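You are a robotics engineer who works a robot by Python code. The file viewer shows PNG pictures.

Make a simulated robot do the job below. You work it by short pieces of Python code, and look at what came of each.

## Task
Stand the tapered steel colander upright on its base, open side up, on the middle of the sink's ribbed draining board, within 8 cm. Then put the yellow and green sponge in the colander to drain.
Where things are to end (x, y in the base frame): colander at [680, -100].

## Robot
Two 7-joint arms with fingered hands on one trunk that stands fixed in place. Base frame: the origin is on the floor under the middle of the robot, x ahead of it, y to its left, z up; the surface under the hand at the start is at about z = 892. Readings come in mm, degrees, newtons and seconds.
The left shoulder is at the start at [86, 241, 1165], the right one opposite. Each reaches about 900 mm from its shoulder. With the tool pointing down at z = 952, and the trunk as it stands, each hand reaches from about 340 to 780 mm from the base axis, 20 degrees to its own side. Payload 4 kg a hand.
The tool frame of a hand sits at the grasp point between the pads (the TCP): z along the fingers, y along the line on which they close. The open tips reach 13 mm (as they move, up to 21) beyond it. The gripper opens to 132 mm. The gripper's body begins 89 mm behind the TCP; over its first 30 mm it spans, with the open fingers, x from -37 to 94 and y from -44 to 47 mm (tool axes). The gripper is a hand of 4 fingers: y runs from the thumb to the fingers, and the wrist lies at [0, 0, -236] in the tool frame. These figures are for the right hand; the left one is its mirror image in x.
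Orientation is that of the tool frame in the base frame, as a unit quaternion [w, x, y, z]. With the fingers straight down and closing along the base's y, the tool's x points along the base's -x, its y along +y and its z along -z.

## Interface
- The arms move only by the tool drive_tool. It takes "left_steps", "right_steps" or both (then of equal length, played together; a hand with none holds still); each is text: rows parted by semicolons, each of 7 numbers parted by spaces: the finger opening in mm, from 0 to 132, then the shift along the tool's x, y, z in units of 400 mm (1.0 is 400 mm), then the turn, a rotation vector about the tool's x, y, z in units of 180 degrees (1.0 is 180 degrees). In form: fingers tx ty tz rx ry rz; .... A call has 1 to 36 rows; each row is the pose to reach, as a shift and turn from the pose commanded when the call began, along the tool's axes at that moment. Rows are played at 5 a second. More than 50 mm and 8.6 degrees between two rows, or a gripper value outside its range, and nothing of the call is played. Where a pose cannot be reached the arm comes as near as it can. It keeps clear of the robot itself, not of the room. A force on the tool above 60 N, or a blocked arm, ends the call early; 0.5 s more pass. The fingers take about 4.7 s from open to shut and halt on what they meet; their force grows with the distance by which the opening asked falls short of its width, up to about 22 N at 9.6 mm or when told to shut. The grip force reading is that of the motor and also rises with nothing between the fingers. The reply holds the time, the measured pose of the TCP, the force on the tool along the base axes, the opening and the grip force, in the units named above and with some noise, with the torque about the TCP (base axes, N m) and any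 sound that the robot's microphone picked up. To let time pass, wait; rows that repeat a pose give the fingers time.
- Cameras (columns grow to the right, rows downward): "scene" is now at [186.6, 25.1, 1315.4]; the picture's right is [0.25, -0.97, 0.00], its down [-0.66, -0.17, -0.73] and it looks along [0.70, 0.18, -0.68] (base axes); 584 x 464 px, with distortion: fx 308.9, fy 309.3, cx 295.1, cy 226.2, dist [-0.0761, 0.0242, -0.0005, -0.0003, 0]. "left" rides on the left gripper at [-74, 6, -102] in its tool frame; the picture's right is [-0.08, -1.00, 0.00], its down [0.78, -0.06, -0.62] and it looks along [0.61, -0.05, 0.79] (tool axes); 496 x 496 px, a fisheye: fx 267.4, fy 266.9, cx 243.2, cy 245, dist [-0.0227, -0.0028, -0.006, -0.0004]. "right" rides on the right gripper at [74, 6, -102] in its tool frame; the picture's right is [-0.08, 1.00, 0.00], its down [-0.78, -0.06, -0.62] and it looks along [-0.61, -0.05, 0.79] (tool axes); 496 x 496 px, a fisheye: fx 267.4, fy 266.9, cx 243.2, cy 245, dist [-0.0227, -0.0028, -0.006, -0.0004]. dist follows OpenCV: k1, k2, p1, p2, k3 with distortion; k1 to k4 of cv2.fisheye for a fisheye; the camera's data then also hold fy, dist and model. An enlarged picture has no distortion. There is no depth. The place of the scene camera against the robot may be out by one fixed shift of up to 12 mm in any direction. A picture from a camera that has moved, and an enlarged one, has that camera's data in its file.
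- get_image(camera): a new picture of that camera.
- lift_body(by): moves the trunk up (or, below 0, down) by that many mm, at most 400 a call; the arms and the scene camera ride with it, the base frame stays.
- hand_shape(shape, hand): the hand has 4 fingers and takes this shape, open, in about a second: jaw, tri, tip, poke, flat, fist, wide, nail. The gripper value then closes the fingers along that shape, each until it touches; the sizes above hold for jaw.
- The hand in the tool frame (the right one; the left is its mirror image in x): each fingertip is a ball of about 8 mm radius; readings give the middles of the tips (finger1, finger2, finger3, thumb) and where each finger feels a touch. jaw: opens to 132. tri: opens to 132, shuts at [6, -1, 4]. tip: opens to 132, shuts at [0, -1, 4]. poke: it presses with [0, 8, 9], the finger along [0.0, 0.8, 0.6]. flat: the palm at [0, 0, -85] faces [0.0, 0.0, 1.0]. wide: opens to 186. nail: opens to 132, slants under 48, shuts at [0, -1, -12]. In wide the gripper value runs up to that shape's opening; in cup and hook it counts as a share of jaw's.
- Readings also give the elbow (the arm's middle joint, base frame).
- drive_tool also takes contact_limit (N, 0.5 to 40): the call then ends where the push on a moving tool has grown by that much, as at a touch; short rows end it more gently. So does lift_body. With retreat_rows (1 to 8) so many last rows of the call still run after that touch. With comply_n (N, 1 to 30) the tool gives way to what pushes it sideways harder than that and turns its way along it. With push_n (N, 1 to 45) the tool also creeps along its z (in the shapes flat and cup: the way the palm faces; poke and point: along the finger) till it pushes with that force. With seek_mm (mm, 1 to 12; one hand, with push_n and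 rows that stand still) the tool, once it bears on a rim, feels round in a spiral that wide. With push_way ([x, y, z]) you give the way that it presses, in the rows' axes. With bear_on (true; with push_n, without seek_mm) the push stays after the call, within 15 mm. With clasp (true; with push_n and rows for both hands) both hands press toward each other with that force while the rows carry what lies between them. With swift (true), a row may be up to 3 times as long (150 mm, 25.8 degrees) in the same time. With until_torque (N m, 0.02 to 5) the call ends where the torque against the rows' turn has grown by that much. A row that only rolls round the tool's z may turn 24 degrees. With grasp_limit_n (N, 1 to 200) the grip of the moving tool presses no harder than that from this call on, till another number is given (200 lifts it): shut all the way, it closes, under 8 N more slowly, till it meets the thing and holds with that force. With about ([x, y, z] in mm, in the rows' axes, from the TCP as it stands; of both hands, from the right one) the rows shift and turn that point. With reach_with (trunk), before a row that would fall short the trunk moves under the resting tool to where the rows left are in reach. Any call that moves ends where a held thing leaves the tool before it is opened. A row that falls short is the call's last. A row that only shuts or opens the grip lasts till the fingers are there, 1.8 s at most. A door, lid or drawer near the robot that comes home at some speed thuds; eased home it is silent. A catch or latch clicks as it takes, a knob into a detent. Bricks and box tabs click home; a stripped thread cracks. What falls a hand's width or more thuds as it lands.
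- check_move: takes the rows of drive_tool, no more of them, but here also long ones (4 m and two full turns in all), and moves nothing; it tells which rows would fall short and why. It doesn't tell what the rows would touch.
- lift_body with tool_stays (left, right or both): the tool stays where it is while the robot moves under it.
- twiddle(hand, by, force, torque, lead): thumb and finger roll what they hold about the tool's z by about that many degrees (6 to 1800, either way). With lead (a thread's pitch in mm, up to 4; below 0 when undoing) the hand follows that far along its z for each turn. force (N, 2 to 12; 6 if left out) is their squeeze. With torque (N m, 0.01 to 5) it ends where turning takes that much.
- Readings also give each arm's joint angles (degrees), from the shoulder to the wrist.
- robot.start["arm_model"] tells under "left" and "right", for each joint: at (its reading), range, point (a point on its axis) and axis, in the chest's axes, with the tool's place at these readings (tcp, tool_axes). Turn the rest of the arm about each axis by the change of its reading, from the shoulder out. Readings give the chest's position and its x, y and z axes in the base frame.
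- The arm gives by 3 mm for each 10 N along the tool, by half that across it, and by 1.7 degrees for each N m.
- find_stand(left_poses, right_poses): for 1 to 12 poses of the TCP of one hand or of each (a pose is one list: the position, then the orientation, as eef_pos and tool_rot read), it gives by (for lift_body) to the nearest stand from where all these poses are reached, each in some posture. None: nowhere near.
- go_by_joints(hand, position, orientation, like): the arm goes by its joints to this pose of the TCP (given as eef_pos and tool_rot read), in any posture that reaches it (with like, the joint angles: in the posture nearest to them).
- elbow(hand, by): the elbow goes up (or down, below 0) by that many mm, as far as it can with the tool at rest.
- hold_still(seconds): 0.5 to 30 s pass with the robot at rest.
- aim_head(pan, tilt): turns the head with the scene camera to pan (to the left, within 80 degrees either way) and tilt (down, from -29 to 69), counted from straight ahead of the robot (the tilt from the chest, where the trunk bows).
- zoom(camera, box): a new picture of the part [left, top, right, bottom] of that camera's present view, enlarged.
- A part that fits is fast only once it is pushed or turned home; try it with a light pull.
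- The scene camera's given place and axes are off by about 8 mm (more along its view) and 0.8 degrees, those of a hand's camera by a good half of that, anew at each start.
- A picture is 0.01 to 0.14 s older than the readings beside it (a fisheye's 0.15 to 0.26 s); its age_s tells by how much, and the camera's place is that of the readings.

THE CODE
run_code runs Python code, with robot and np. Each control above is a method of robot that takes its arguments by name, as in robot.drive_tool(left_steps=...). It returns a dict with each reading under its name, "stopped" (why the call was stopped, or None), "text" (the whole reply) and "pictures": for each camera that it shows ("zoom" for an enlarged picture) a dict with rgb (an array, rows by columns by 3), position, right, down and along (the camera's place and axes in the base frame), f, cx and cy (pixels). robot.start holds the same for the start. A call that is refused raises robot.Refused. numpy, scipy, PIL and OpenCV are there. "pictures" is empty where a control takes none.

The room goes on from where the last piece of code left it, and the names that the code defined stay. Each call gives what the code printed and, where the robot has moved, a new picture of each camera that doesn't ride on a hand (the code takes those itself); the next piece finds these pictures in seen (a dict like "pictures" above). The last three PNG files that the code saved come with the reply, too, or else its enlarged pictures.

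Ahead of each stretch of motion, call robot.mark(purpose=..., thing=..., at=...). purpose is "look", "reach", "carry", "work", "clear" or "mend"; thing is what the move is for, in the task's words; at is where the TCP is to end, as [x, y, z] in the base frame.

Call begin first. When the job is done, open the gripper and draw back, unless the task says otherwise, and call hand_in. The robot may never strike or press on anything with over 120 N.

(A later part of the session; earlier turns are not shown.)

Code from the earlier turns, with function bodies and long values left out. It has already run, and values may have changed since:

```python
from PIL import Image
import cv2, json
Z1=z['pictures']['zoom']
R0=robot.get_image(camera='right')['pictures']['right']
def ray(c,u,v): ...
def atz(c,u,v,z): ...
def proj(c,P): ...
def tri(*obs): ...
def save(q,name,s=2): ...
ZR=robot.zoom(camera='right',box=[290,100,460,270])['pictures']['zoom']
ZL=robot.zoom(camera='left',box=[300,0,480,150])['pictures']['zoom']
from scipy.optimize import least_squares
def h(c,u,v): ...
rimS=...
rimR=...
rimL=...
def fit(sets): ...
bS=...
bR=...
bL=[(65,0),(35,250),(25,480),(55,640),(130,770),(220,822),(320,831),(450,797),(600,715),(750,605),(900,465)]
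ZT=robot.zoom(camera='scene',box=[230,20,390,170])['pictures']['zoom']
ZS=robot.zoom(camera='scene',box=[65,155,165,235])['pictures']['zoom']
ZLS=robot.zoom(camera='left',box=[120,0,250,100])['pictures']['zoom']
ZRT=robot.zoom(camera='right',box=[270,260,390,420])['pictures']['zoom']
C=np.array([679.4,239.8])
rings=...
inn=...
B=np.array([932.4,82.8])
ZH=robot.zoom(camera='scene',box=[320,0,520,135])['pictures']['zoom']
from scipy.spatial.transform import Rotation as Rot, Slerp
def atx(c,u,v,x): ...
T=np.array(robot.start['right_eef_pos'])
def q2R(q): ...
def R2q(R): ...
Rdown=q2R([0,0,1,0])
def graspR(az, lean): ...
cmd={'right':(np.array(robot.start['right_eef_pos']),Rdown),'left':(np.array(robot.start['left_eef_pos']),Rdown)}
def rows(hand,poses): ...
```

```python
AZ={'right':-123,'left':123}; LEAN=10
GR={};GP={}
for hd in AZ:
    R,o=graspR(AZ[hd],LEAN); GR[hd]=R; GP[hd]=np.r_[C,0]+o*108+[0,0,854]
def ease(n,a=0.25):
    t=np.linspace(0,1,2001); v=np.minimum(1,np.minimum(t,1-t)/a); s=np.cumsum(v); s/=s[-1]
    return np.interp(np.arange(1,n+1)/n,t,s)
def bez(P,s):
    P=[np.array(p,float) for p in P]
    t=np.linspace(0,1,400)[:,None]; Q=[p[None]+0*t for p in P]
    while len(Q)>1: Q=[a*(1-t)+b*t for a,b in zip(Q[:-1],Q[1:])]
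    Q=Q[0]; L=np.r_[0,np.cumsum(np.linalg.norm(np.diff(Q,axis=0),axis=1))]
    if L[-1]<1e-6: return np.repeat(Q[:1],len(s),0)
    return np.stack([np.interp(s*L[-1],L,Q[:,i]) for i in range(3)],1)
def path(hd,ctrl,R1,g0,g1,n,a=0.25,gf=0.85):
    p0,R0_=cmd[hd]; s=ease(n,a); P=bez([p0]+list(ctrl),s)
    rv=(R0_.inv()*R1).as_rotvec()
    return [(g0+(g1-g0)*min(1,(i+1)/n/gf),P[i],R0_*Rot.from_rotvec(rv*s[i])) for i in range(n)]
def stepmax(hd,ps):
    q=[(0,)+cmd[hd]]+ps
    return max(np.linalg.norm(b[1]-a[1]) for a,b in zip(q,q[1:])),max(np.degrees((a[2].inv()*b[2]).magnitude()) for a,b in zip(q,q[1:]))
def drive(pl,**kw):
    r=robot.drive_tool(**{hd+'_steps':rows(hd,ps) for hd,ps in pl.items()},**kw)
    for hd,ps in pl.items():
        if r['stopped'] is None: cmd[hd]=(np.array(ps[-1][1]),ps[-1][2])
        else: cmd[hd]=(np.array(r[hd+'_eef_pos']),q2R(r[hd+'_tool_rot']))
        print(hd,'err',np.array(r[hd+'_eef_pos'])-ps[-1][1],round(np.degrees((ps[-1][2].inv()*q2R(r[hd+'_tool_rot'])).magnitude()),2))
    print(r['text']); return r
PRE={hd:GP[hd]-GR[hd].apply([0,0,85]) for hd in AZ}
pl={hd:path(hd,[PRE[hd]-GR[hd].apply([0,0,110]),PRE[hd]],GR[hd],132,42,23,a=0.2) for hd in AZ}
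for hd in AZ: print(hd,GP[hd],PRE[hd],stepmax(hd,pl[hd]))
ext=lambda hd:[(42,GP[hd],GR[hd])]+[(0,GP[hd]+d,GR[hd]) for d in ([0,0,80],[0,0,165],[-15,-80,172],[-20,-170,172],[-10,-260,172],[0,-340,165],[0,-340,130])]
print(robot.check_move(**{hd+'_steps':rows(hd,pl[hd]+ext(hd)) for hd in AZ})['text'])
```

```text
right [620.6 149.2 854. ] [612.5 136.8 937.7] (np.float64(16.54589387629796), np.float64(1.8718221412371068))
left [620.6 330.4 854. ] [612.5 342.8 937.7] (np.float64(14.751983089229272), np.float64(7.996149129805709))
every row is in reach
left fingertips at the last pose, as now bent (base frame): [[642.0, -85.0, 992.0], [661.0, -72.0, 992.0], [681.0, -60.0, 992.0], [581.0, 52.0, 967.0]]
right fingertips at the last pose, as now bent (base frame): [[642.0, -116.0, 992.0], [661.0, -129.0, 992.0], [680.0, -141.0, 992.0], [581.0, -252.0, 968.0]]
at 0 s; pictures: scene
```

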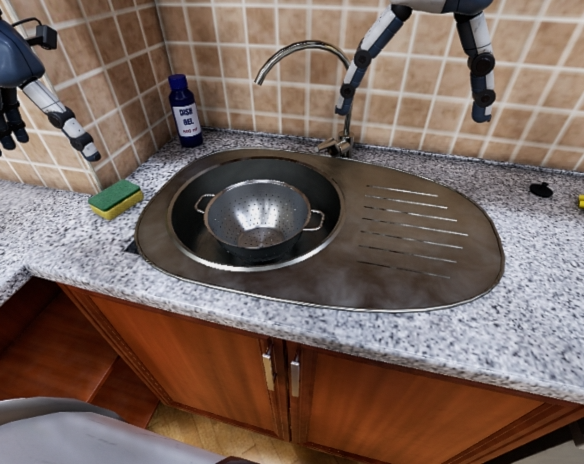

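```python
robot.mark(purpose='reach',thing='tapered steel colander',at=[float(a) for a in GP['right']])
r=drive(pl)
print(r['pictures'].keys())
L1=robot.get_image(camera='left')['pictures']['left']
R1=robot.get_image(camera='right')['pictures']['right']
def overlay(q,name,curves,s=2):
    im=cv2.resize(q['rgb'],None,fx=s,fy=s,interpolation=cv2.INTER_CUBIC).copy()
    for P in curves:
        for u,v in proj(q,P):
            if abs(u)<5000 and abs(v)<5000: cv2.circle(im,(int(round((u+.5)*s-.5)),int(round((v+.5)*s-.5))),2,(255,0,0),-1)
    Image.fromarray(im).save(name)
def circ(c,r_,z,n=72):
    a=np.linspace(0,2*np.pi,n,endpoint=False); return np.stack([c[0]+r_*np.cos(a),c[1]+r_*np.sin(a),z+0*a],1)
overlay(L1,'l1.png',[circ(C,118.8,875)]);overlay(R1,'r1.png',[circ(C,118.8,875)])
```

```text
right err [ 1.2 -0.4  0.4] 0.38
left err [-0.  -0.8  0.1] 0.3
clock: 5.1
left_eef_pos: [612.5, 342.0, 937.8]
left_tool_rot: [0.082, 0.955, 0.285, 0.025]
left_ft_force: [0.8, 0.4, -0.6]
left_torque: [-0.01, 0.01, 0.0]
left_gripper_width: 42.6
left_grip_force: 0.0
left_shape: jaw
left_fingertips: [[-22.8, 30.0, 5.6], [-0.7, 29.5, 5.6], [23.4, 28.9, 4.9], [-0.3, -31.3, 4.1]]
left_joint angles: [141.1, 27.8, 9.1, 86.7, -23.3, -44.5, -55.5]
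left_elbow: [331.3, 396.7, 1351.4]
right_eef_pos: [613.7, 136.4, 938.1]
right_tool_rot: [0.023, 0.282, 0.956, 0.081]
right_ft_force: [-0.4, -0.3, 0.2]
right_torque: [0.0, -0.03, 0.02]
right_gripper_width: 42.3
right_grip_force: 0.0
right_shape: jaw
right_fingertips: [[23.4, 29.3, 5.0], [0.0, 28.9, 5.3], [-22.8, 29.6, 5.1], [-0.3, -30.8, 4.0]]
right_joint angles: [119.0, -14.9, 50.1, 55.8, -44.0, -59.3, -3.3]
right_elbow: [399.3, -131.8, 1264.3]
left joints allow a turn about the tool's z of: [140.0, -280.0]
right joints allow a turn about the tool's z of: [0.0, -170.0]
trunk travel left (down, up): [-179.0, 172.0]
chest position: [65.6, 0.1, 1168.0]
chest axes: [[0.9904, 0.0, -0.1384], [0.0, 1.0, 0.0], [0.1384, 0.0, 0.9904]]
head pan, tilt: [14.7, 43.2]
dict_keys([])
at 5 s; pictures: scene, l1.png, r1.png
```

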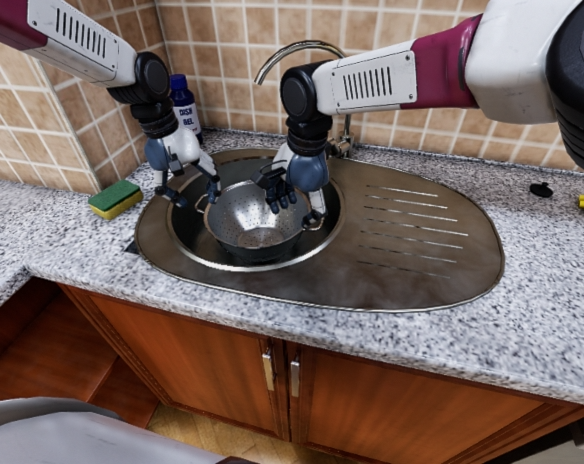

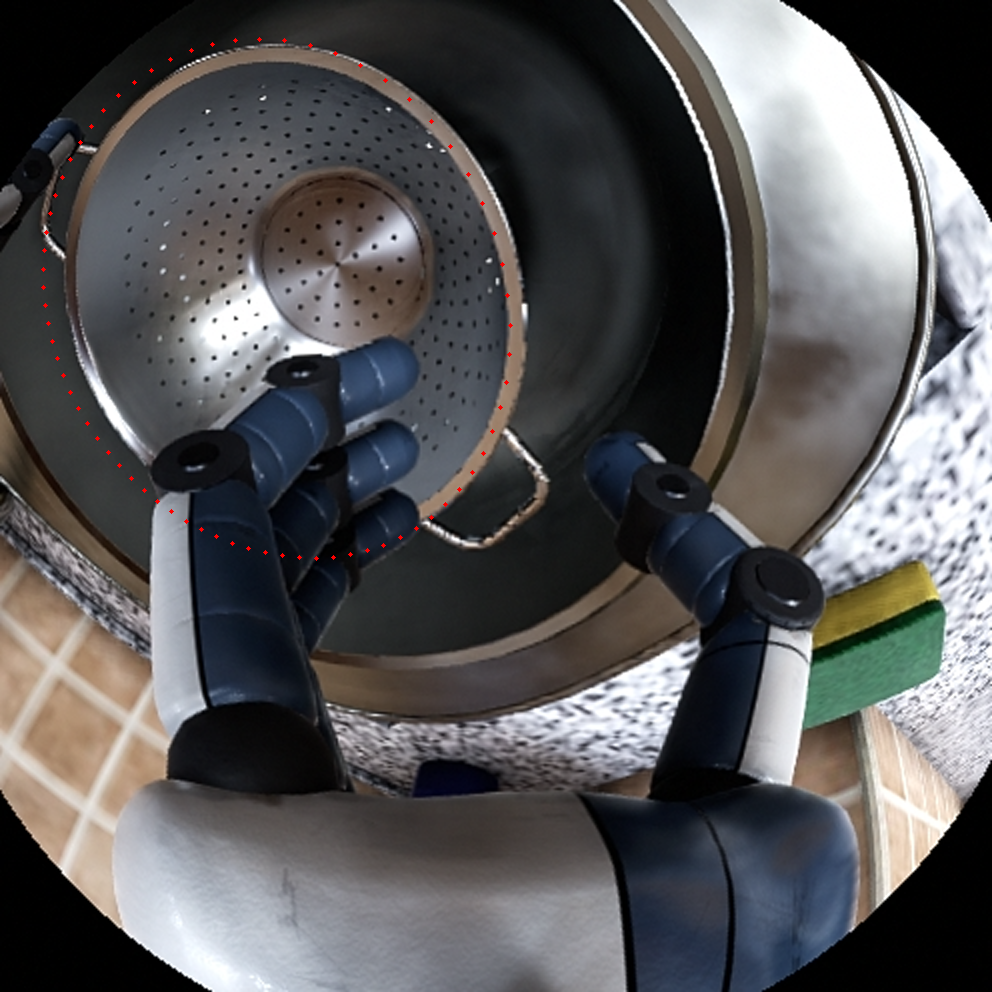

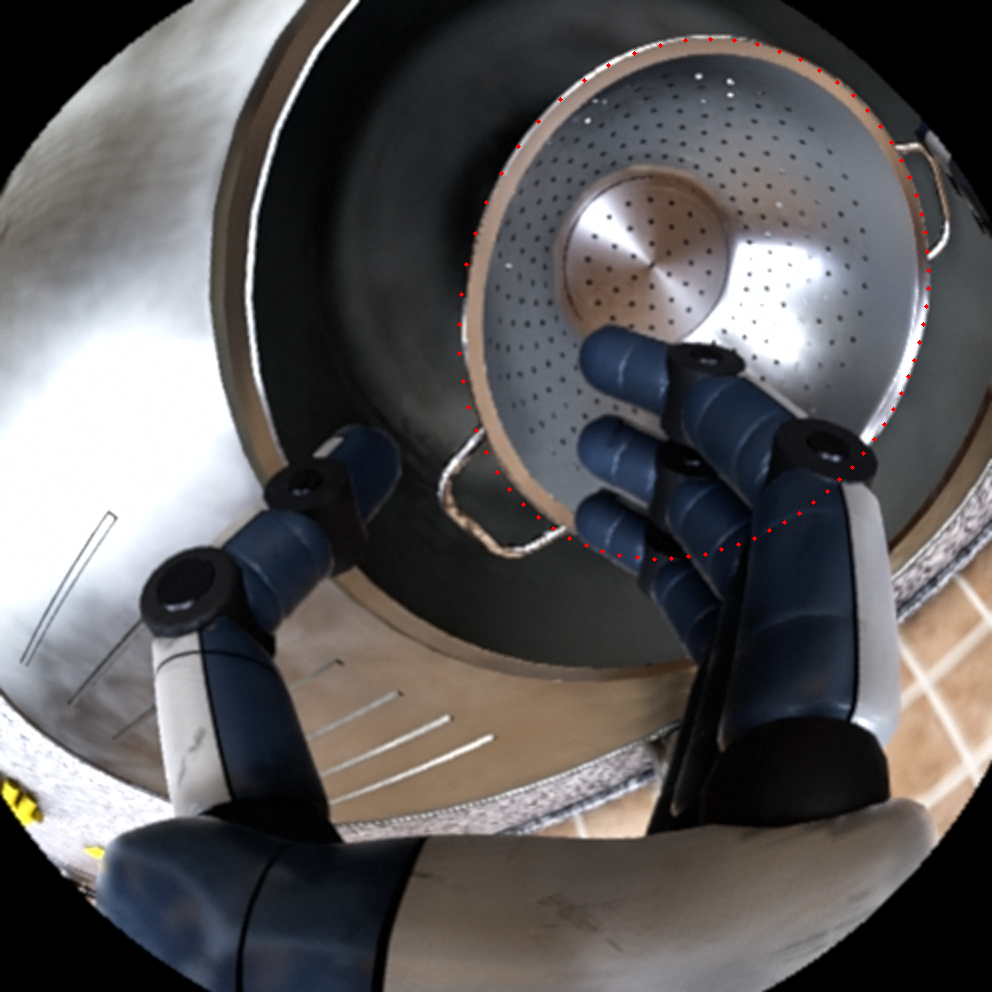

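```python
def corr(c,x):
    c=dict(c); M=np.stack([c['right'],c['down'],c['along']],1)
    c['position']=np.array(c['position'])+M@x[:3]; M2=M@Rot.from_rotvec(np.radians(x[3:6])).as_matrix()
    c['right'],c['down'],c['along']=M2.T; return c
pts={'base':[('S',Z1,598,651),('R',ZR,286,553),('L',ZL,322,405),('L',L1,339,263),('R',R1,651,266)],
'Rn':[('S',Z1,860,573),('R',ZR,149,574),('L',ZL,692,456),('L',L1,98,150),('R',R1,482,432)],
'Rf':[('S',Z1,911,450),('R',ZR,130,690),('L',ZL,884,180),('L',L1,65,256),('R',R1,563,530)],
'Ln':[('S',Z1,237,463),('R',ZR,632,543),('L',ZL,170,403),('L',L1,505,433),('R',R1,897,149)],
'Lf':[('S',Z1,304,356),('L',ZL,248,86),('L',L1,424,522),('R',R1,929,256)],
'rib1':[('R',R0,524,257),('L',ZL,785,728),('R',R1,112,515)],
'rib2':[('R',R0,525,307),('L',ZL,884,620)],
'lever':[('S',ZT,620,800),('R',ZR,180,935)],
'sp1':[('S',ZS,279,528),('L',ZLS,377,638)],'sp2':[('S',ZS,470,624),('L',ZLS,645,755)],'sp3':[('S',ZS,876,378),('L',ZLS,738,128)]}
rimL1=[(270,44),(200,58),(140,100),(98,150),(72,220),(66,290),(82,370),(120,440),(340,53),(410,92),(470,155),(510,235),(527,320),(518,395),(490,455),(450,505)]
rimR1=[(710,35),(640,49),(570,92),(515,155),(480,230),(464,320),(472,395),(500,465),(540,513),(780,47),(850,92),(897,150),(922,220),(928,300),(910,375),(880,428)]
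bowlL1=[(618,0),(670,75),(710,170),(728,270),(724,380),(698,460),(640,570),(560,622),(470,648),(390,655),(320,650)]
bowlR1=[(360,0),(300,80),(265,170),(252,290),(258,380),(280,460),(360,570),(440,630),(520,658),(600,667),(680,660)]
rims=[('S',Z1,rimS),('R',ZR,rimR),('L',ZL,rimL),('L',L1,rimL1),('R',R1,rimR1)]
bowls=[('S',Z1,bS),('R',ZR,bR),('L',ZL,bL),('L',L1,bowlL1),('R',R1,bowlR1)]
names=list(pts)
X0=np.r_[np.zeros(18),679,240,874,118,680,241,896,182,np.concatenate([tri(*[h(c,u,v) for _,c,u,v in pts[n]])[0] for n in names])]
def res(x):
    cx={'S':x[:6],'L':x[6:12],'R':x[12:18]}
    r_=list(x[:6]/[8,8,10,.7,.7,.7])+list(x[6:12]/[3,3,4,.4,.4,.4])+list(x[12:18]/[3,3,4,.4,.4,.4])
    for sets,q,sg in ((rims,x[18:22],1.0),(bowls,x[22:26],2.5)):
        for k,c,ps in sets:
            cc=corr(c,cx[k])
            for u,v in ps: r_.append((np.hypot(*(atz(*h(cc,u,v),q[2])[:2]-q[:2]))-q[3])/sg)
    for i,n in enumerate(names):
        X=x[26+3*i:29+3*i]
        for k,c,u,v in pts[n]:
            o,d=ray(*h(corr(c,cx[k]),u,v)); r_+=list(np.cross(X-o,d)/(0.5 if n=='base' else 1.5))
    return np.array(r_)
s=least_squares(res,X0); x=s.x; CX={'S':x[:6],'L':x[6:12],'R':x[12:18]}
print(CX,'rim',x[18:22],'bowl',x[22:26],np.std(s.fun))
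for i,n in enumerate(names): print(n,x[26+3*i:29+3*i])
def intool(hd,c,u,v,xt):
    p=np.array(r[hd+'_eef_pos']);R=q2R(r[hd+'_tool_rot']);o,d=ray(*h(c,u,v));o=R.inv().apply(o-p);d=R.inv().apply(d);return o+d*(xt-o[0])/d[0]
cR=corr(R1,CX['R']);cL=corr(L1,CX['L'])
print('R thumb pip,dip,tip',intool('right',cR,186,586,12),intool('right',cR,300,484,10),intool('right',cR,365,460,0),'finger',intool('right',cR,826,446,33),intool('right',cR,706,357,32),intool('right',cR,612,357,23))
print('L thumb pip,dip,tip',intool('left',cL,781,582,-12),intool('left',cL,673,486,-10),intool('left',cL,619,466,0),'finger',intool('left',cL,198,458,-33),intool('left',cL,300,371,-32),intool('left',cL,387,368,-23))
```

```text
{'S': array([-3.2,  2.3, -4.9,  0.3,  0.3,  0.2]), 'L': array([-2. , -0.2, -4.5, -0.4, -0.6, -0.3]), 'R': array([-1.8,  1.3,  4.5,  0.4,  0. , -0.4])} rim [681.  240.5 868.  120.1] bowl [681.2 241.7 890.7 184. ] 0.6685908696432581
base [680.8 240.5 761.9]
Rn [645.7 125.8 866.2]
Rf [709.1 123.1 867.6]
Ln [644.7 355.6 867.1]
Lf [706.8 358.1 868.5]
rib1 [560.9   7.8 889.3]
rib2 [601.5   6.9 887.8]
lever [787.8 131.2 977.9]
sp1 [561.4 580.7 920.4]
sp2 [545.  522.5 922.1]
sp3 [633.4 499.7 920.2]
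R thumb pip,dip,tip [ 12.  -52.  -44.2] [ 10.  -38.4 -13. ] [  0.  -30.4   9.5] finger [ 33.   52.  -42.3] [32.  44.1 -9.4] [23.  30.  11.3]
L thumb pip,dip,tip [-12.  -52.4 -45.4] [-10.  -37.8 -14.8] [  0.  -31.3   5.6] finger [-33.   48.5 -46.1] [-32.   41.5 -14.8] [-23.   27.9   6.1]
at 5 s; pictures: none, as the robot has not moved
```

```python
C=np.array([680.8,240.5]); LEAN=6
for hd in AZ:
    R,o=graspR(AZ[hd],LEAN); GR[hd]=R; GP[hd]=np.r_[C,0]+o*107.5+[0,0,850]
pl={hd:path(hd,[GP[hd]],GR[hd],42,36,10,gf=0.5) for hd in AZ}
ext=lambda hd:[(0,GP[hd]+d,GR[hd]) for d in ([0,0,80],[0,0,165],[-15,-80,172],[-20,-170,172],[-10,-260,172],[0,-340,175],[0,-340,130])]
ck=robot.check_move(**{hd+'_steps':rows(hd,pl[hd]+ext(hd)) for hd in AZ})['text']; print(ck)
if ck.startswith('every row'):
    robot.mark(purpose='reach',thing='tapered steel colander',at=[float(a) for a in GP['right']])
    r=drive(pl,contact_limit=8)
    L2=robot.get_image(camera='left')['pictures']['left']
    R2=robot.get_image(camera='right')['pictures']['right']
    overlay(corr(L2,CX['L']),'l1.png',[circ(C,120,868)]);overlay(corr(R2,CX['R']),'r1.png',[circ(C,120,868)])
```

```text
right hand would fall short: row 6, 7, 8, 9, 10, 11, 12 (row 6: the arm would meet the robot's body; short by 12.0 mm and 1.0 degrees; another posture of the arm reaches the last pose; with reach_with the robot looks for a place from which the rows are in reach)
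left fingertips at the last pose, as now bent (base frame): [[619.0, -47.0, 978.0], [639.0, -35.0, 978.0], [658.0, -22.0, 978.0], [606.0, 15.0, 973.0]]
right fingertips at the last pose, as now bent (base frame): [[619.0, -152.0, 979.0], [638.0, -165.0, 979.0], [658.0, -177.0, 979.0], [606.0, -215.0, 973.0]]
at 5 s; pictures: scene
```

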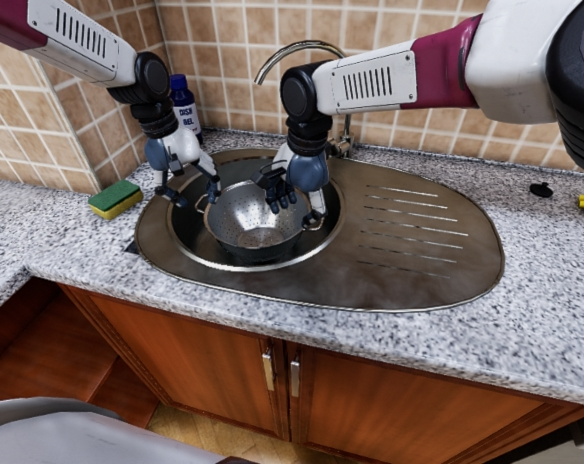

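```python
for LEAN in (9,10,11,12):
    for hd in AZ:
        R,o=graspR(AZ[hd],LEAN); GR[hd]=R; GP[hd]=np.r_[C,0]+o*107.5+[0,0,850]
    pl={hd:path(hd,[GP[hd]],GR[hd],42,35,10,gf=0.5) for hd in AZ}
    print(LEAN,robot.check_move(**{hd+'_steps':rows(hd,pl[hd]+ext(hd)) for hd in AZ})['text'].split('\n')[0])
```

```text
9 every row is in reach
10 every row is in reach
11 every row is in reach
12 every row is in reach
at 5 s; pictures: scene
```

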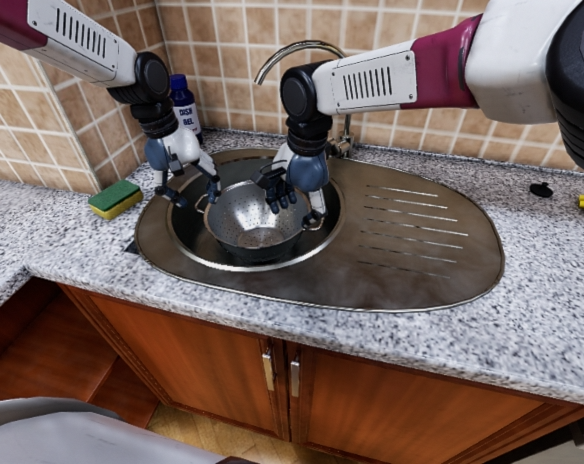

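```python
LEAN=10
for hd in AZ:
    R,o=graspR(AZ[hd],LEAN); GR[hd]=R; GP[hd]=np.r_[C,0]+o*107.5+[0,0,850]
pl={hd:path(hd,[GP[hd]],GR[hd],42,35,10,gf=0.2) for hd in AZ}
robot.mark(purpose='reach',thing='tapered steel colander',at=[float(a) for a in GP['right']])
r=drive(pl,contact_limit=8)
L2=robot.get_image(camera='left')['pictures']['left']
R2=robot.get_image(camera='right')['pictures']['right']
overlay(corr(L2,CX['L']),'l1.png',[circ(C,120,868)]);overlay(corr(R2,CX['R']),'r1.png',[circ(C,120,868)])
```

```text
right err [ 0.4 -0.6  0.7] 0.38
left err [ 0.3 -2.   0. ] 0.3
clock: 10.0
left_eef_pos: [622.6, 328.7, 850.0]
left_tool_rot: [0.082, 0.955, 0.285, 0.025]
left_ft_force: [0.3, -0.2, 0.8]
left_torque: [0.02, -0.03, 0.03]
left_gripper_width: 36.1
left_grip_force: 0.0
left_shape: jaw
left_fingertips: [[-22.9, 25.3, 5.1], [0.1, 25.5, 5.3], [23.2, 24.6, 4.4], [0.0, -25.9, 3.1]]
left_joint angles: [128.7, 26.2, 11.4, 82.8, -23.2, -36.4, -55.8]
left_elbow: [368.3, 386.3, 1299.4]
right_eef_pos: [622.7, 149.7, 850.7]
right_tool_rot: [0.023, 0.282, 0.956, 0.081]
right_ft_force: [0.6, -1.0, 0.5]
right_torque: [0.02, 0.0, -0.02]
right_gripper_width: 35.0
right_grip_force: 0.1
right_shape: jaw
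right_fingertips: [[22.9, 26.0, 5.7], [-0.2, 25.7, 4.8], [-23.1, 26.4, 5.3], [0.3, -26.4, 4.7]]
right_joint angles: [97.6, -14.2, 70.4, 45.3, -76.3, -66.3, 0.6]
right_elbow: [411.2, -128.0, 1154.2]
left joints allow a turn about the tool's z of: [140.0, -280.0]
right joints allow a turn about the tool's z of: [80.0, -170.0]
trunk travel left (down, up): [-179.0, 172.0]
chest position: [65.3, 0.1, 1168.2]
chest axes: [[0.9905, 0.0, -0.1379], [0.0, 1.0, 0.0], [0.1379, 0.0, 0.9905]]
head pan, tilt: [14.7, 43.2]
at 10 s; pictures: scene, l1.png, r1.png
```

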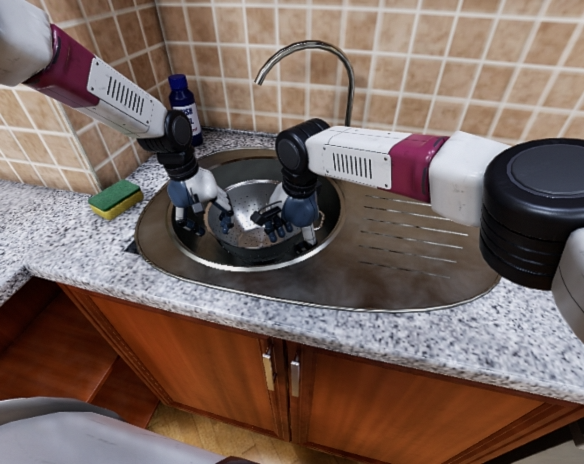

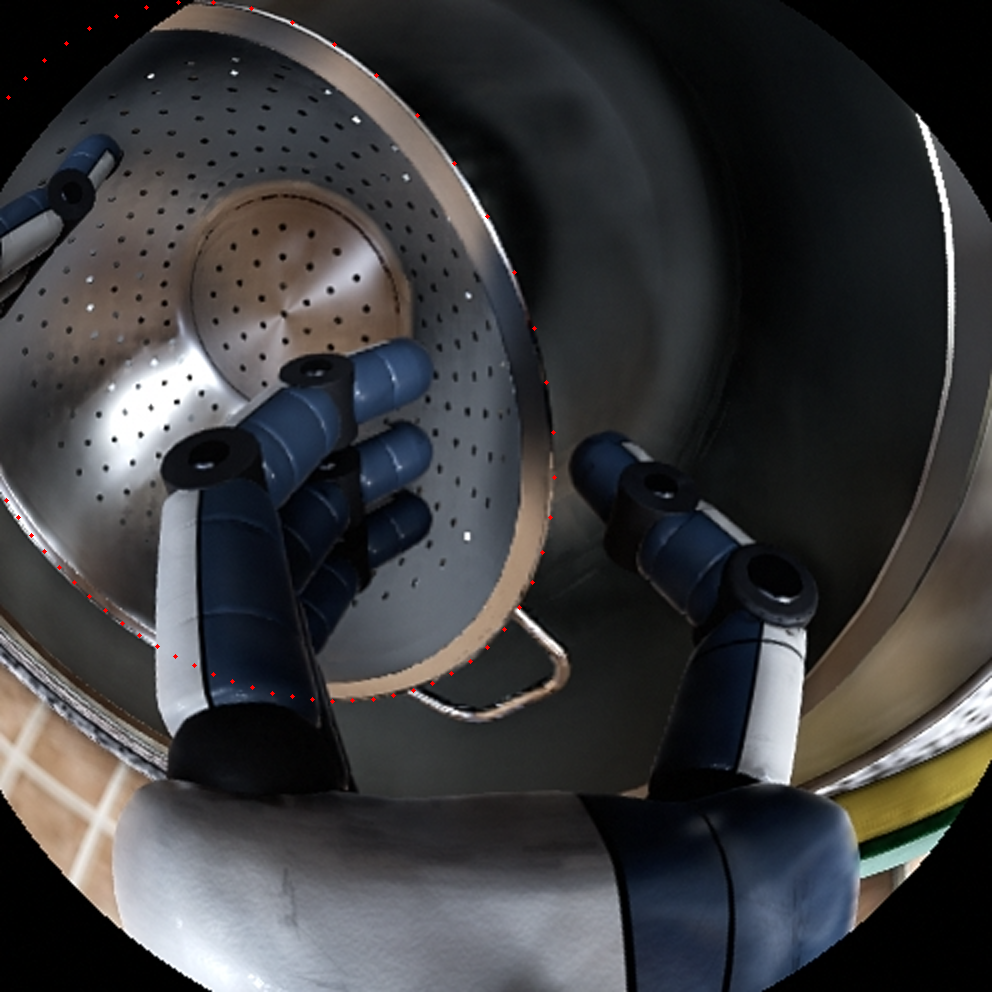

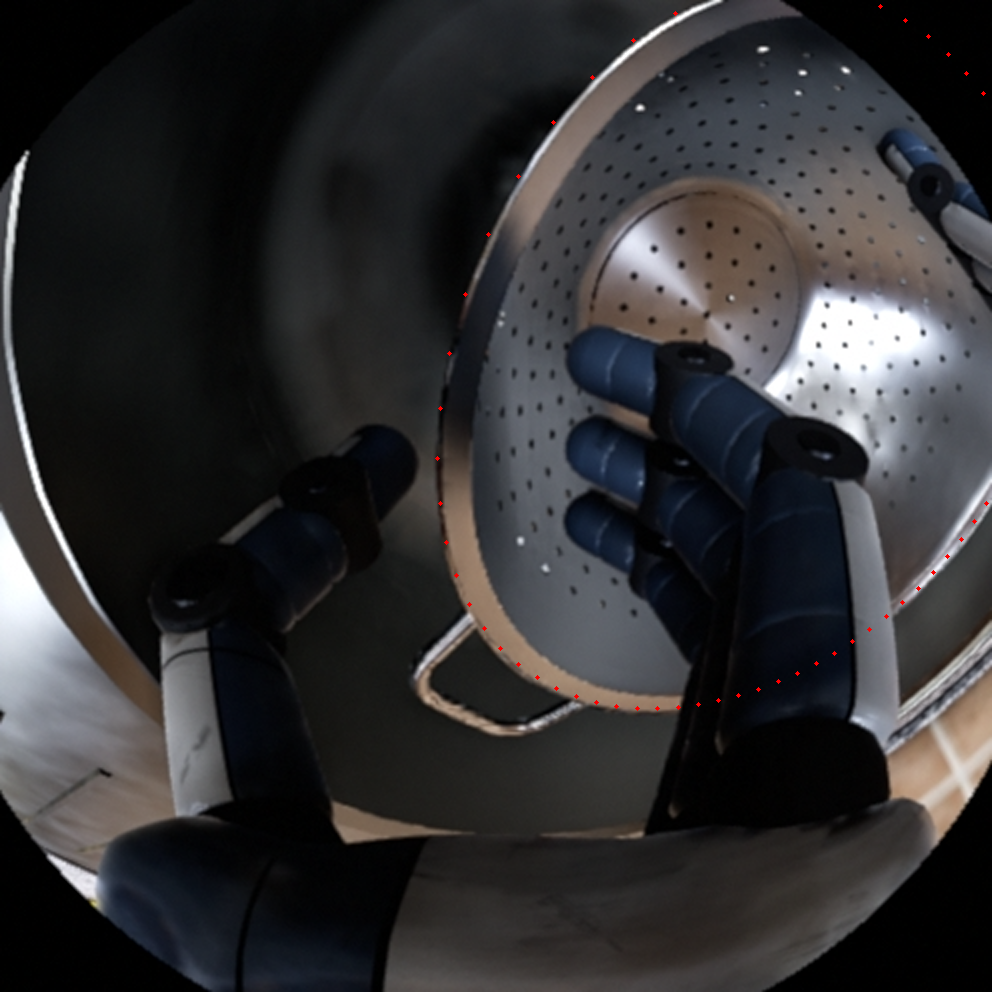

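```python
pl={hd:[(g,)+cmd[hd] for g in (28,22,16,10,4,0,0,0)] for hd in AZ}
r=drive(pl)
def handpics(c=None,z=868):
    global L2,R2
    L2=corr(robot.get_image(camera='left')['pictures']['left'],CX['L'])
    R2=corr(robot.get_image(camera='right')['pictures']['right'],CX['R'])
    cv=[] if c is None else [circ(c,120,z)]
    overlay(L2,'l1.png',cv);overlay(R2,'r1.png',cv)
handpics(C)
```

```text
right err [ 0.4 -0.9  0.7] 0.3
left err [ 0.3 -1.   0.6] 0.24
clock: 14.1
left_eef_pos: [622.6, 329.7, 850.6]
left_tool_rot: [0.083, 0.955, 0.285, 0.025]
left_ft_force: [-0.1, 2.4, -0.3]
left_mean force: [-0.09, 0.42, -0.09]
left_torque: [-0.05, -0.02, 0.0]
left_gripper_width: 5.2
left_grip_force: 22.5
left_shape: jaw
left_fingertips: [[-22.6, 10.4, 3.7], [-0.3, 7.8, 3.6], [23.1, 9.0, 4.5], [0.1, -7.9, 1.4]]
left_touch: [[-25.4, 4.3, 5.1], [-0.8, 2.8, 3.7], [25.3, 5.0, 4.3], [-0.1, -0.6, 1.9]]
left_joint angles: [128.7, 26.3, 11.4, 82.8, -23.2, -36.5, -55.9]
left_elbow: [368.3, 389.4, 1297.3]
right_eef_pos: [622.7, 149.4, 850.7]
right_tool_rot: [0.023, 0.282, 0.956, 0.082]
right_ft_force: [0.6, -2.2, 0.5]
right_mean force: [-0.01, -0.4, -0.11]
right_torque: [0.11, 0.02, -0.06]
right_gripper_width: 5.0
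right_grip_force: 22.5
right_shape: jaw
right_fingertips: [[23.1, 10.7, 4.6], [0.1, 7.4, 4.4], [-22.9, 9.7, 4.1], [0.1, -6.6, 1.6]]
right_touch: [[26.2, 4.4, 5.1], [-0.4, 2.0, 4.3], [-23.9, 2.9, 4.7], [-0.3, -1.6, 0.7]]
right_joint angles: [97.6, -14.0, 70.4, 45.6, -76.3, -66.2, 0.8]
right_elbow: [411.9, -130.1, 1153.8]
left joints allow a turn about the tool's z of: [140.0, -280.0]
right joints allow a turn about the tool's z of: [80.0, -170.0]
trunk travel left (down, up): [-179.0, 172.0]
chest position: [65.4, 0.1, 1168.2]
chest axes: [[0.9904, 0.0, -0.1379], [0.0, 1.0, 0.0], [0.1379, 0.0, 0.9904]]
head pan, tilt: [14.7, 43.2]
at 14 s; pictures: scene, l1.png, r1.png
```

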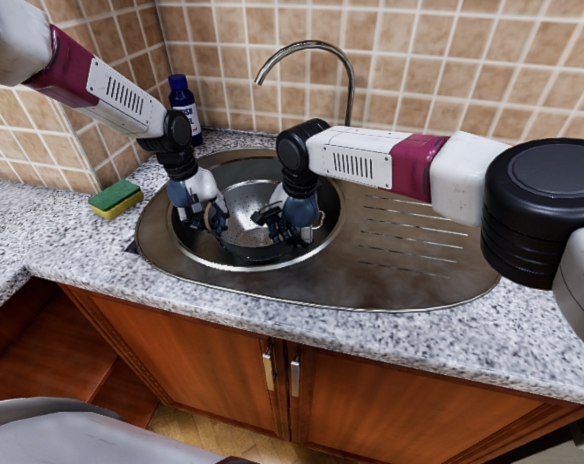

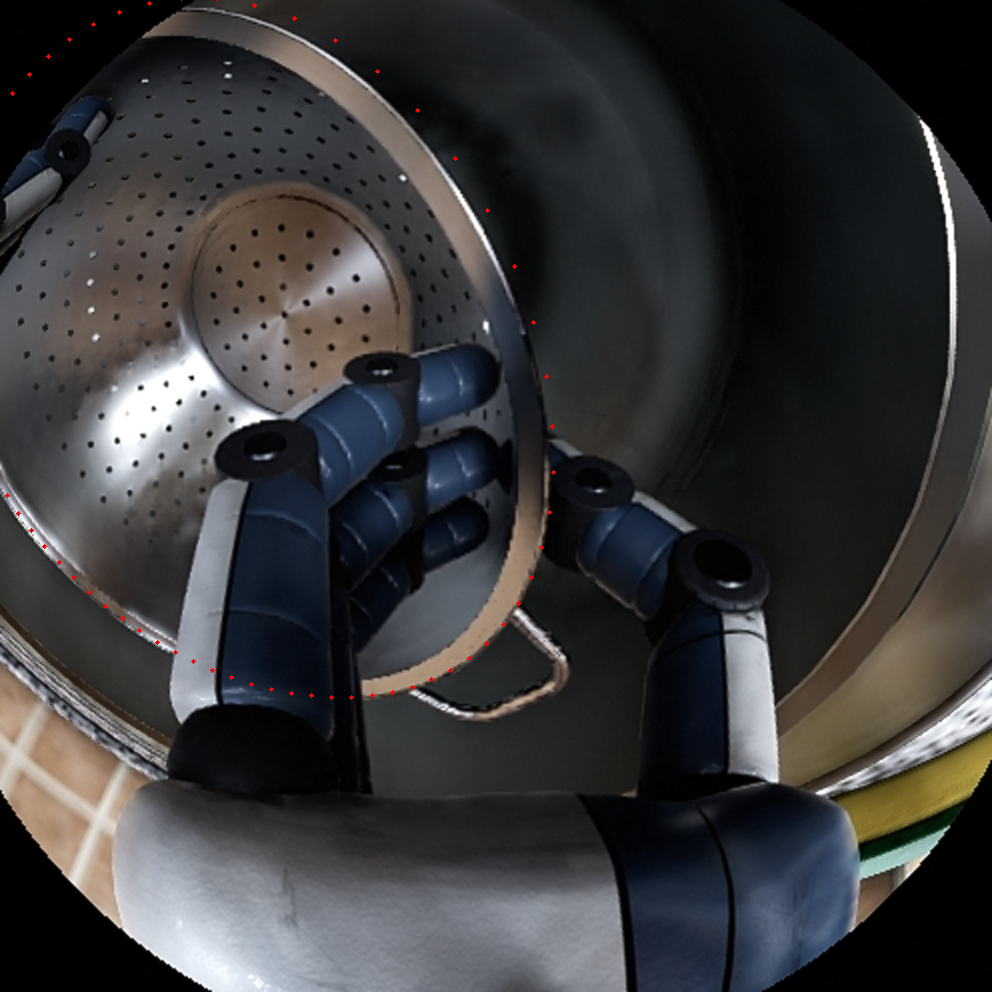

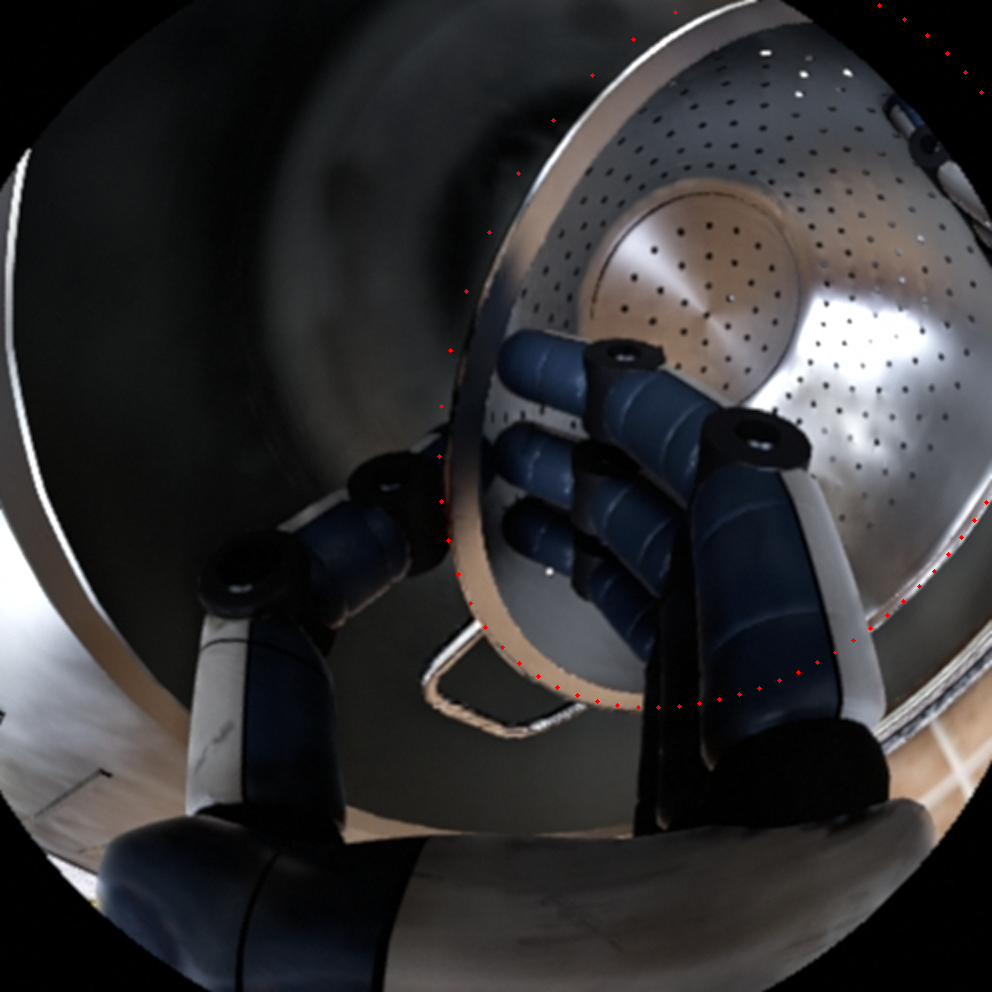

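```python
def both(ctrl,n,g=0,a=0.3):
    return {hd:path(hd,[cmd[hd][0]+np.array(d) for d in ctrl],cmd[hd][1],g,g,n,a=a) for hd in AZ}
pl=both([[0,0,90],[-12,0,170]],15)
ck=robot.check_move(**{hd+'_steps':rows(hd,pl[hd]) for hd in AZ})['text']; print(ck)
if ck.startswith('every row'):
    robot.mark(purpose='carry',thing='tapered steel colander',at=[622.,-190.,995.])
    r=drive(pl)
    handpics(C+[-12,0],868+170)
    ZC=corr(robot.zoom(camera='scene',box=[150,60,360,230])['pictures']['zoom'],CX['S']); overlay(ZC,'zc.png',[circ(C+[-12,0],120,868+170)])
```

```text
every row is in reach
left fingertips at the last pose, as now bent (base frame): [[597.0, 309.0, 1018.0], [615.0, 323.0, 1018.0], [635.0, 334.0, 1018.0], [607.0, 336.0, 1017.0]]
right fingertips at the last pose, as now bent (base frame): [[597.0, 173.0, 1018.0], [615.0, 158.0, 1018.0], [635.0, 146.0, 1018.0], [607.0, 145.0, 1017.0]]
right err [ 0.3 -0.8  1. ] 0.38
left err [ 1.1  0.  -0.1] 0.42
clock: 17.5
left_eef_pos: [611.4, 330.7, 1019.9]
left_tool_rot: [0.082, 0.954, 0.286, 0.024]
left_ft_force: [-0.3, 1.9, -1.4]
left_torque: [-0.09, 0.09, 0.04]
left_gripper_width: 4.9
left_grip_force: 21.4
left_shape: jaw
left_fingertips: [[-22.6, 10.4, 3.7], [0.0, 6.6, 4.4], [23.7, 7.9, 3.8], [0.1, -7.9, 1.4]]
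left_touch: [[-24.7, 4.4, 4.1], [-0.1, 0.7, 4.0], [25.7, 3.2, 3.4], [-0.1, -1.8, 1.6]]
left_joint angles: [149.6, 25.9, 9.5, 85.8, -21.3, -53.8, -54.2]
left_elbow: [302.8, 388.5, 1390.2]
right_eef_pos: [610.6, 149.5, 1021.0]
right_tool_rot: [0.022, 0.284, 0.955, 0.085]
right_ft_force: [-0.6, -2.3, -1.3]
right_torque: [0.07, 0.11, -0.1]
right_gripper_width: 5.2
right_grip_force: 21.6
right_shape: jaw
right_fingertips: [[23.3, 10.1, 4.1], [0.1, 7.4, 4.4], [-22.9, 9.7, 4.1], [0.5, -7.8, 2.9]]
right_touch: [[25.1, 5.1, 3.9], [0.2, 1.5, 4.4], [-22.4, 2.6, 3.7], [-0.4, -1.6, 1.9]]
right_joint angles: [113.8, -11.1, 78.5, 50.7, -69.1, -78.8, 3.2]
right_elbow: [404.6, -146.2, 1250.4]
left joints allow a turn about the tool's z of: [140.0, -270.0]
right joints allow a turn about the tool's z of: [170.0, -170.0]
trunk travel left (down, up): [-179.0, 172.0]
chest position: [66.6, 0.5, 1166.4]
chest axes: [[0.9902, 0.0, -0.1397], [0.0, 1.0, -0.0001], [0.1397, 0.0001, 0.9902]]
head pan, tilt: [14.7, 43.2]
at 17 s; pictures: scene, l1.png, r1.png, zc.png
```

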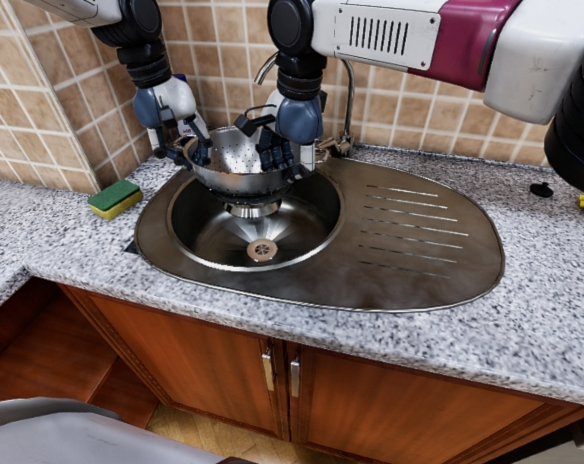

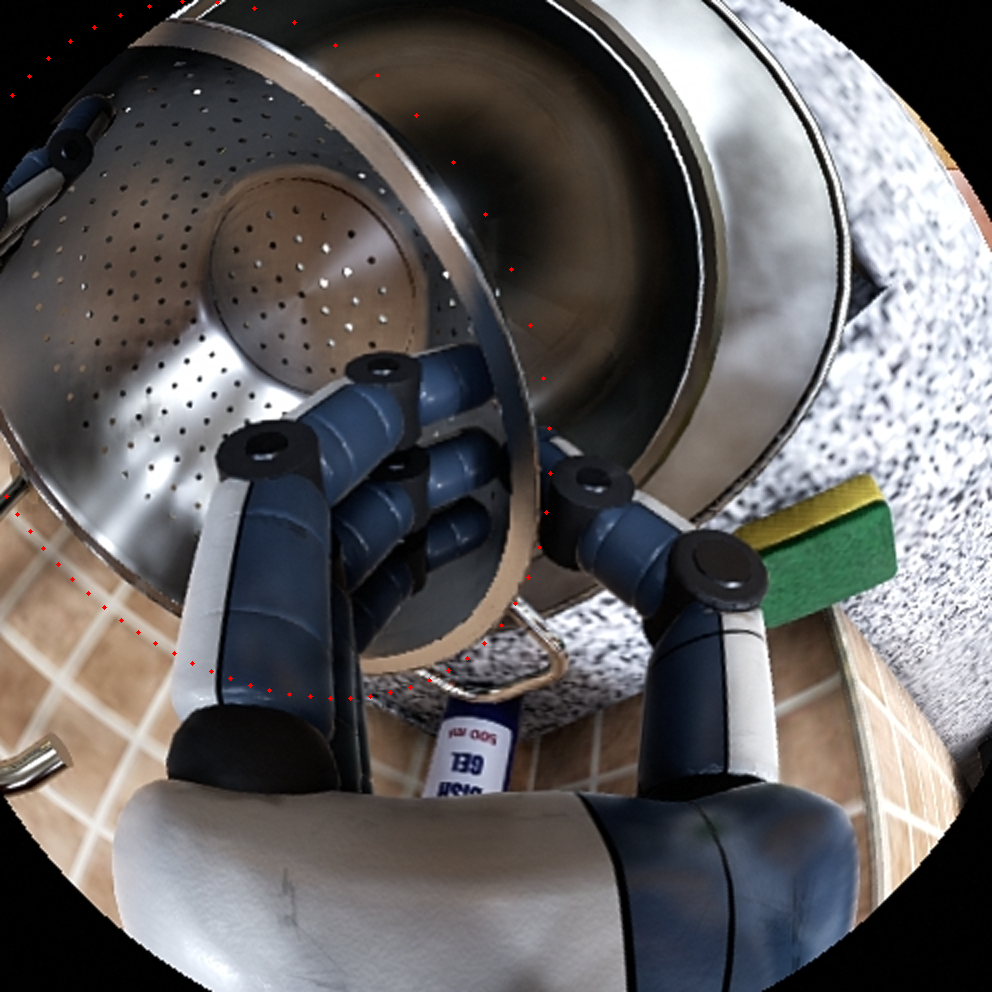

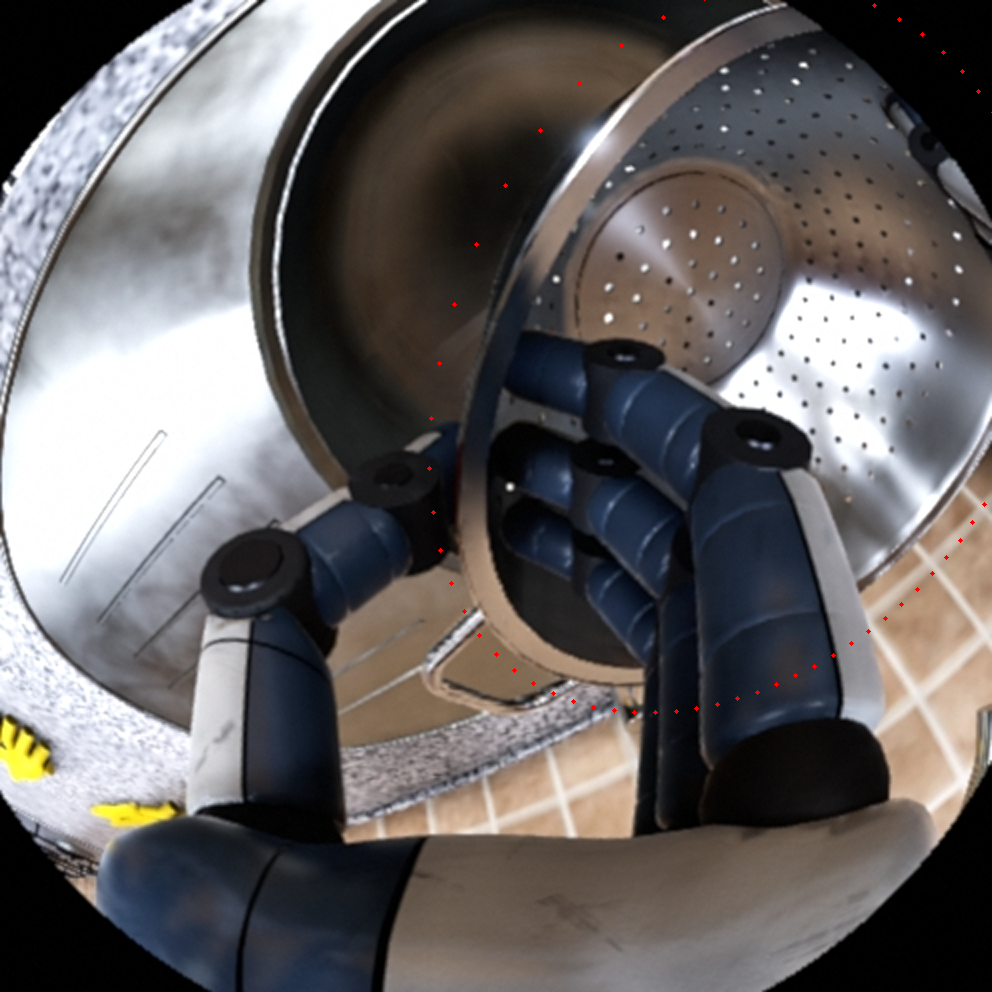

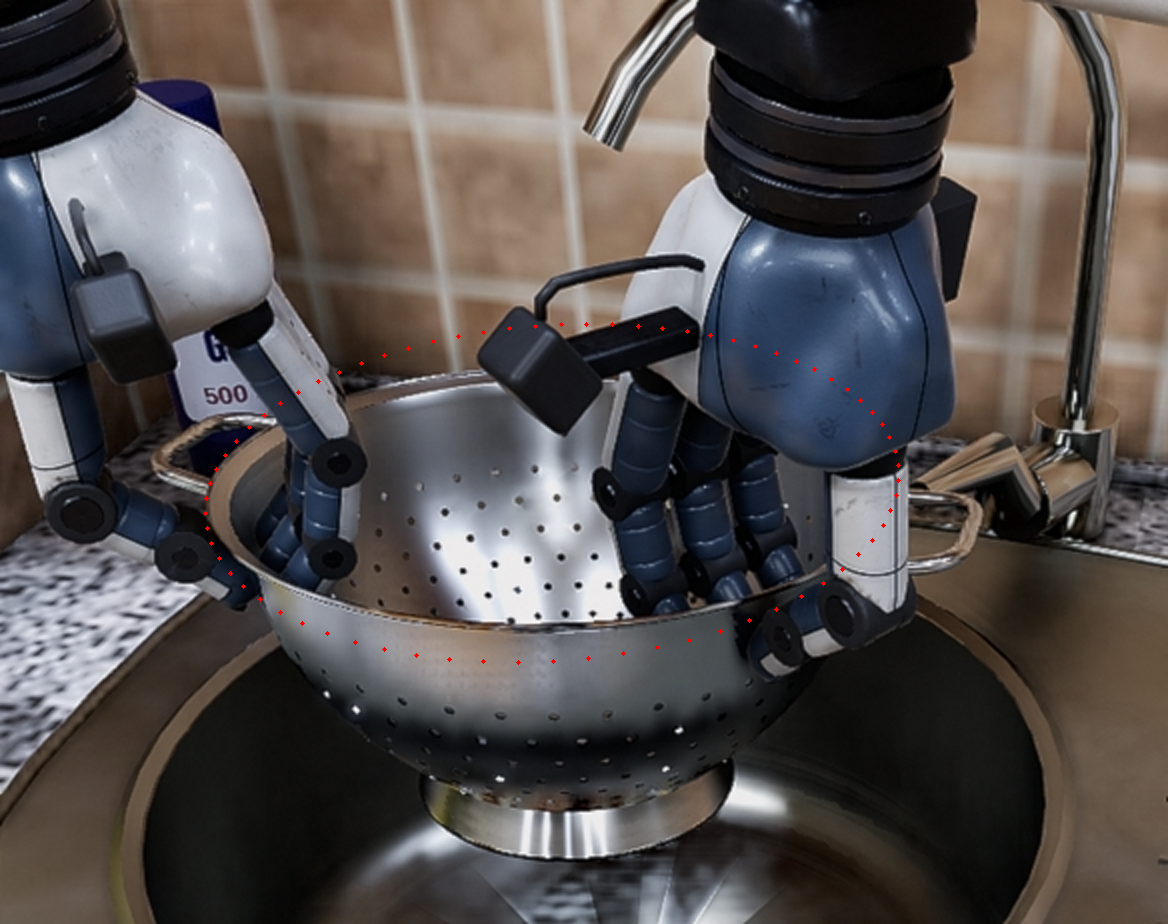

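```python
def fitpose(rimobs,baseobs,x0):
    def rs(x):
        n=Rot.from_rotvec(np.radians([x[3],x[4],0])).apply([0,0,1]); out=[]
        for c,ps in rimobs:
            for u,v in ps:
                o,d=ray(*h(c,u,v)); P=o+d*((x[:3]-o)@n)/(d@n); out.append((np.linalg.norm(P-x[:3])-120)*abs(d@n))
        for c,u,v in baseobs:
            o,d=ray(*h(c,u,v)); out+=list(2*np.cross(x[:3]-106*n-o,d))
        return out
    s=least_squares(rs,x0); return s.x,np.std(s.fun)
xp,e=fitpose([(L2,[(200,20),(280,48),(360,110),(440,200),(500,305),(532,410),(538,510),(515,600),(450,657),(380,672),(130,582),(60,520)]),
 (R2,[(760,7),(680,50),(600,130),(530,235),(480,360),(458,480),(462,570),(500,645),(570,680),(630,684),(900,552),(970,478)]),
 (ZC,[(209,500),(240,562),(350,612),(450,626),(550,629),(650,622),(400,381),(470,371)])],[(L2,313,283),(R2,682,277)],[670,240,1030,0,8])
print(xp,e)
Rc=Rot.from_rotvec(np.radians([xp[3],xp[4],0])); n=Rc.apply([0,0,1])
foot=[(421,800),(440,828),(490,850),(560,859),(630,853),(690,831),(725,800),(734,778)]
def rs(x):
    c0=xp[:3]-x[0]*n; out=[]
    for u,v in foot:
        o,d=ray(*h(ZC,u,v)); P=o+d*((c0-o)@n)/(d@n); out.append(np.linalg.norm(P-c0)-x[1])
    return out
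s=least_squares(rs,[120,55]); print('height, foot radius',s.x,np.std(s.fun),'lowest z',(xp[:3]-s.x[0]*n)[2]-s.x[1]*np.hypot(*n[:2]))
print('spout',tri(h(ZC,603,138),h(L2,62,750)))
```

```text
[ 669.2  241.8 1033.7    0.5    8.4] 1.9032915013518499
height, foot radius [120.5  63.5] 2.018008369258663 lowest z 905.159657536027
spout (array([ 788.6,  259.5, 1109.3]), [0.2, 0.2])
at 17 s; pictures: none, as the robot has not moved
```

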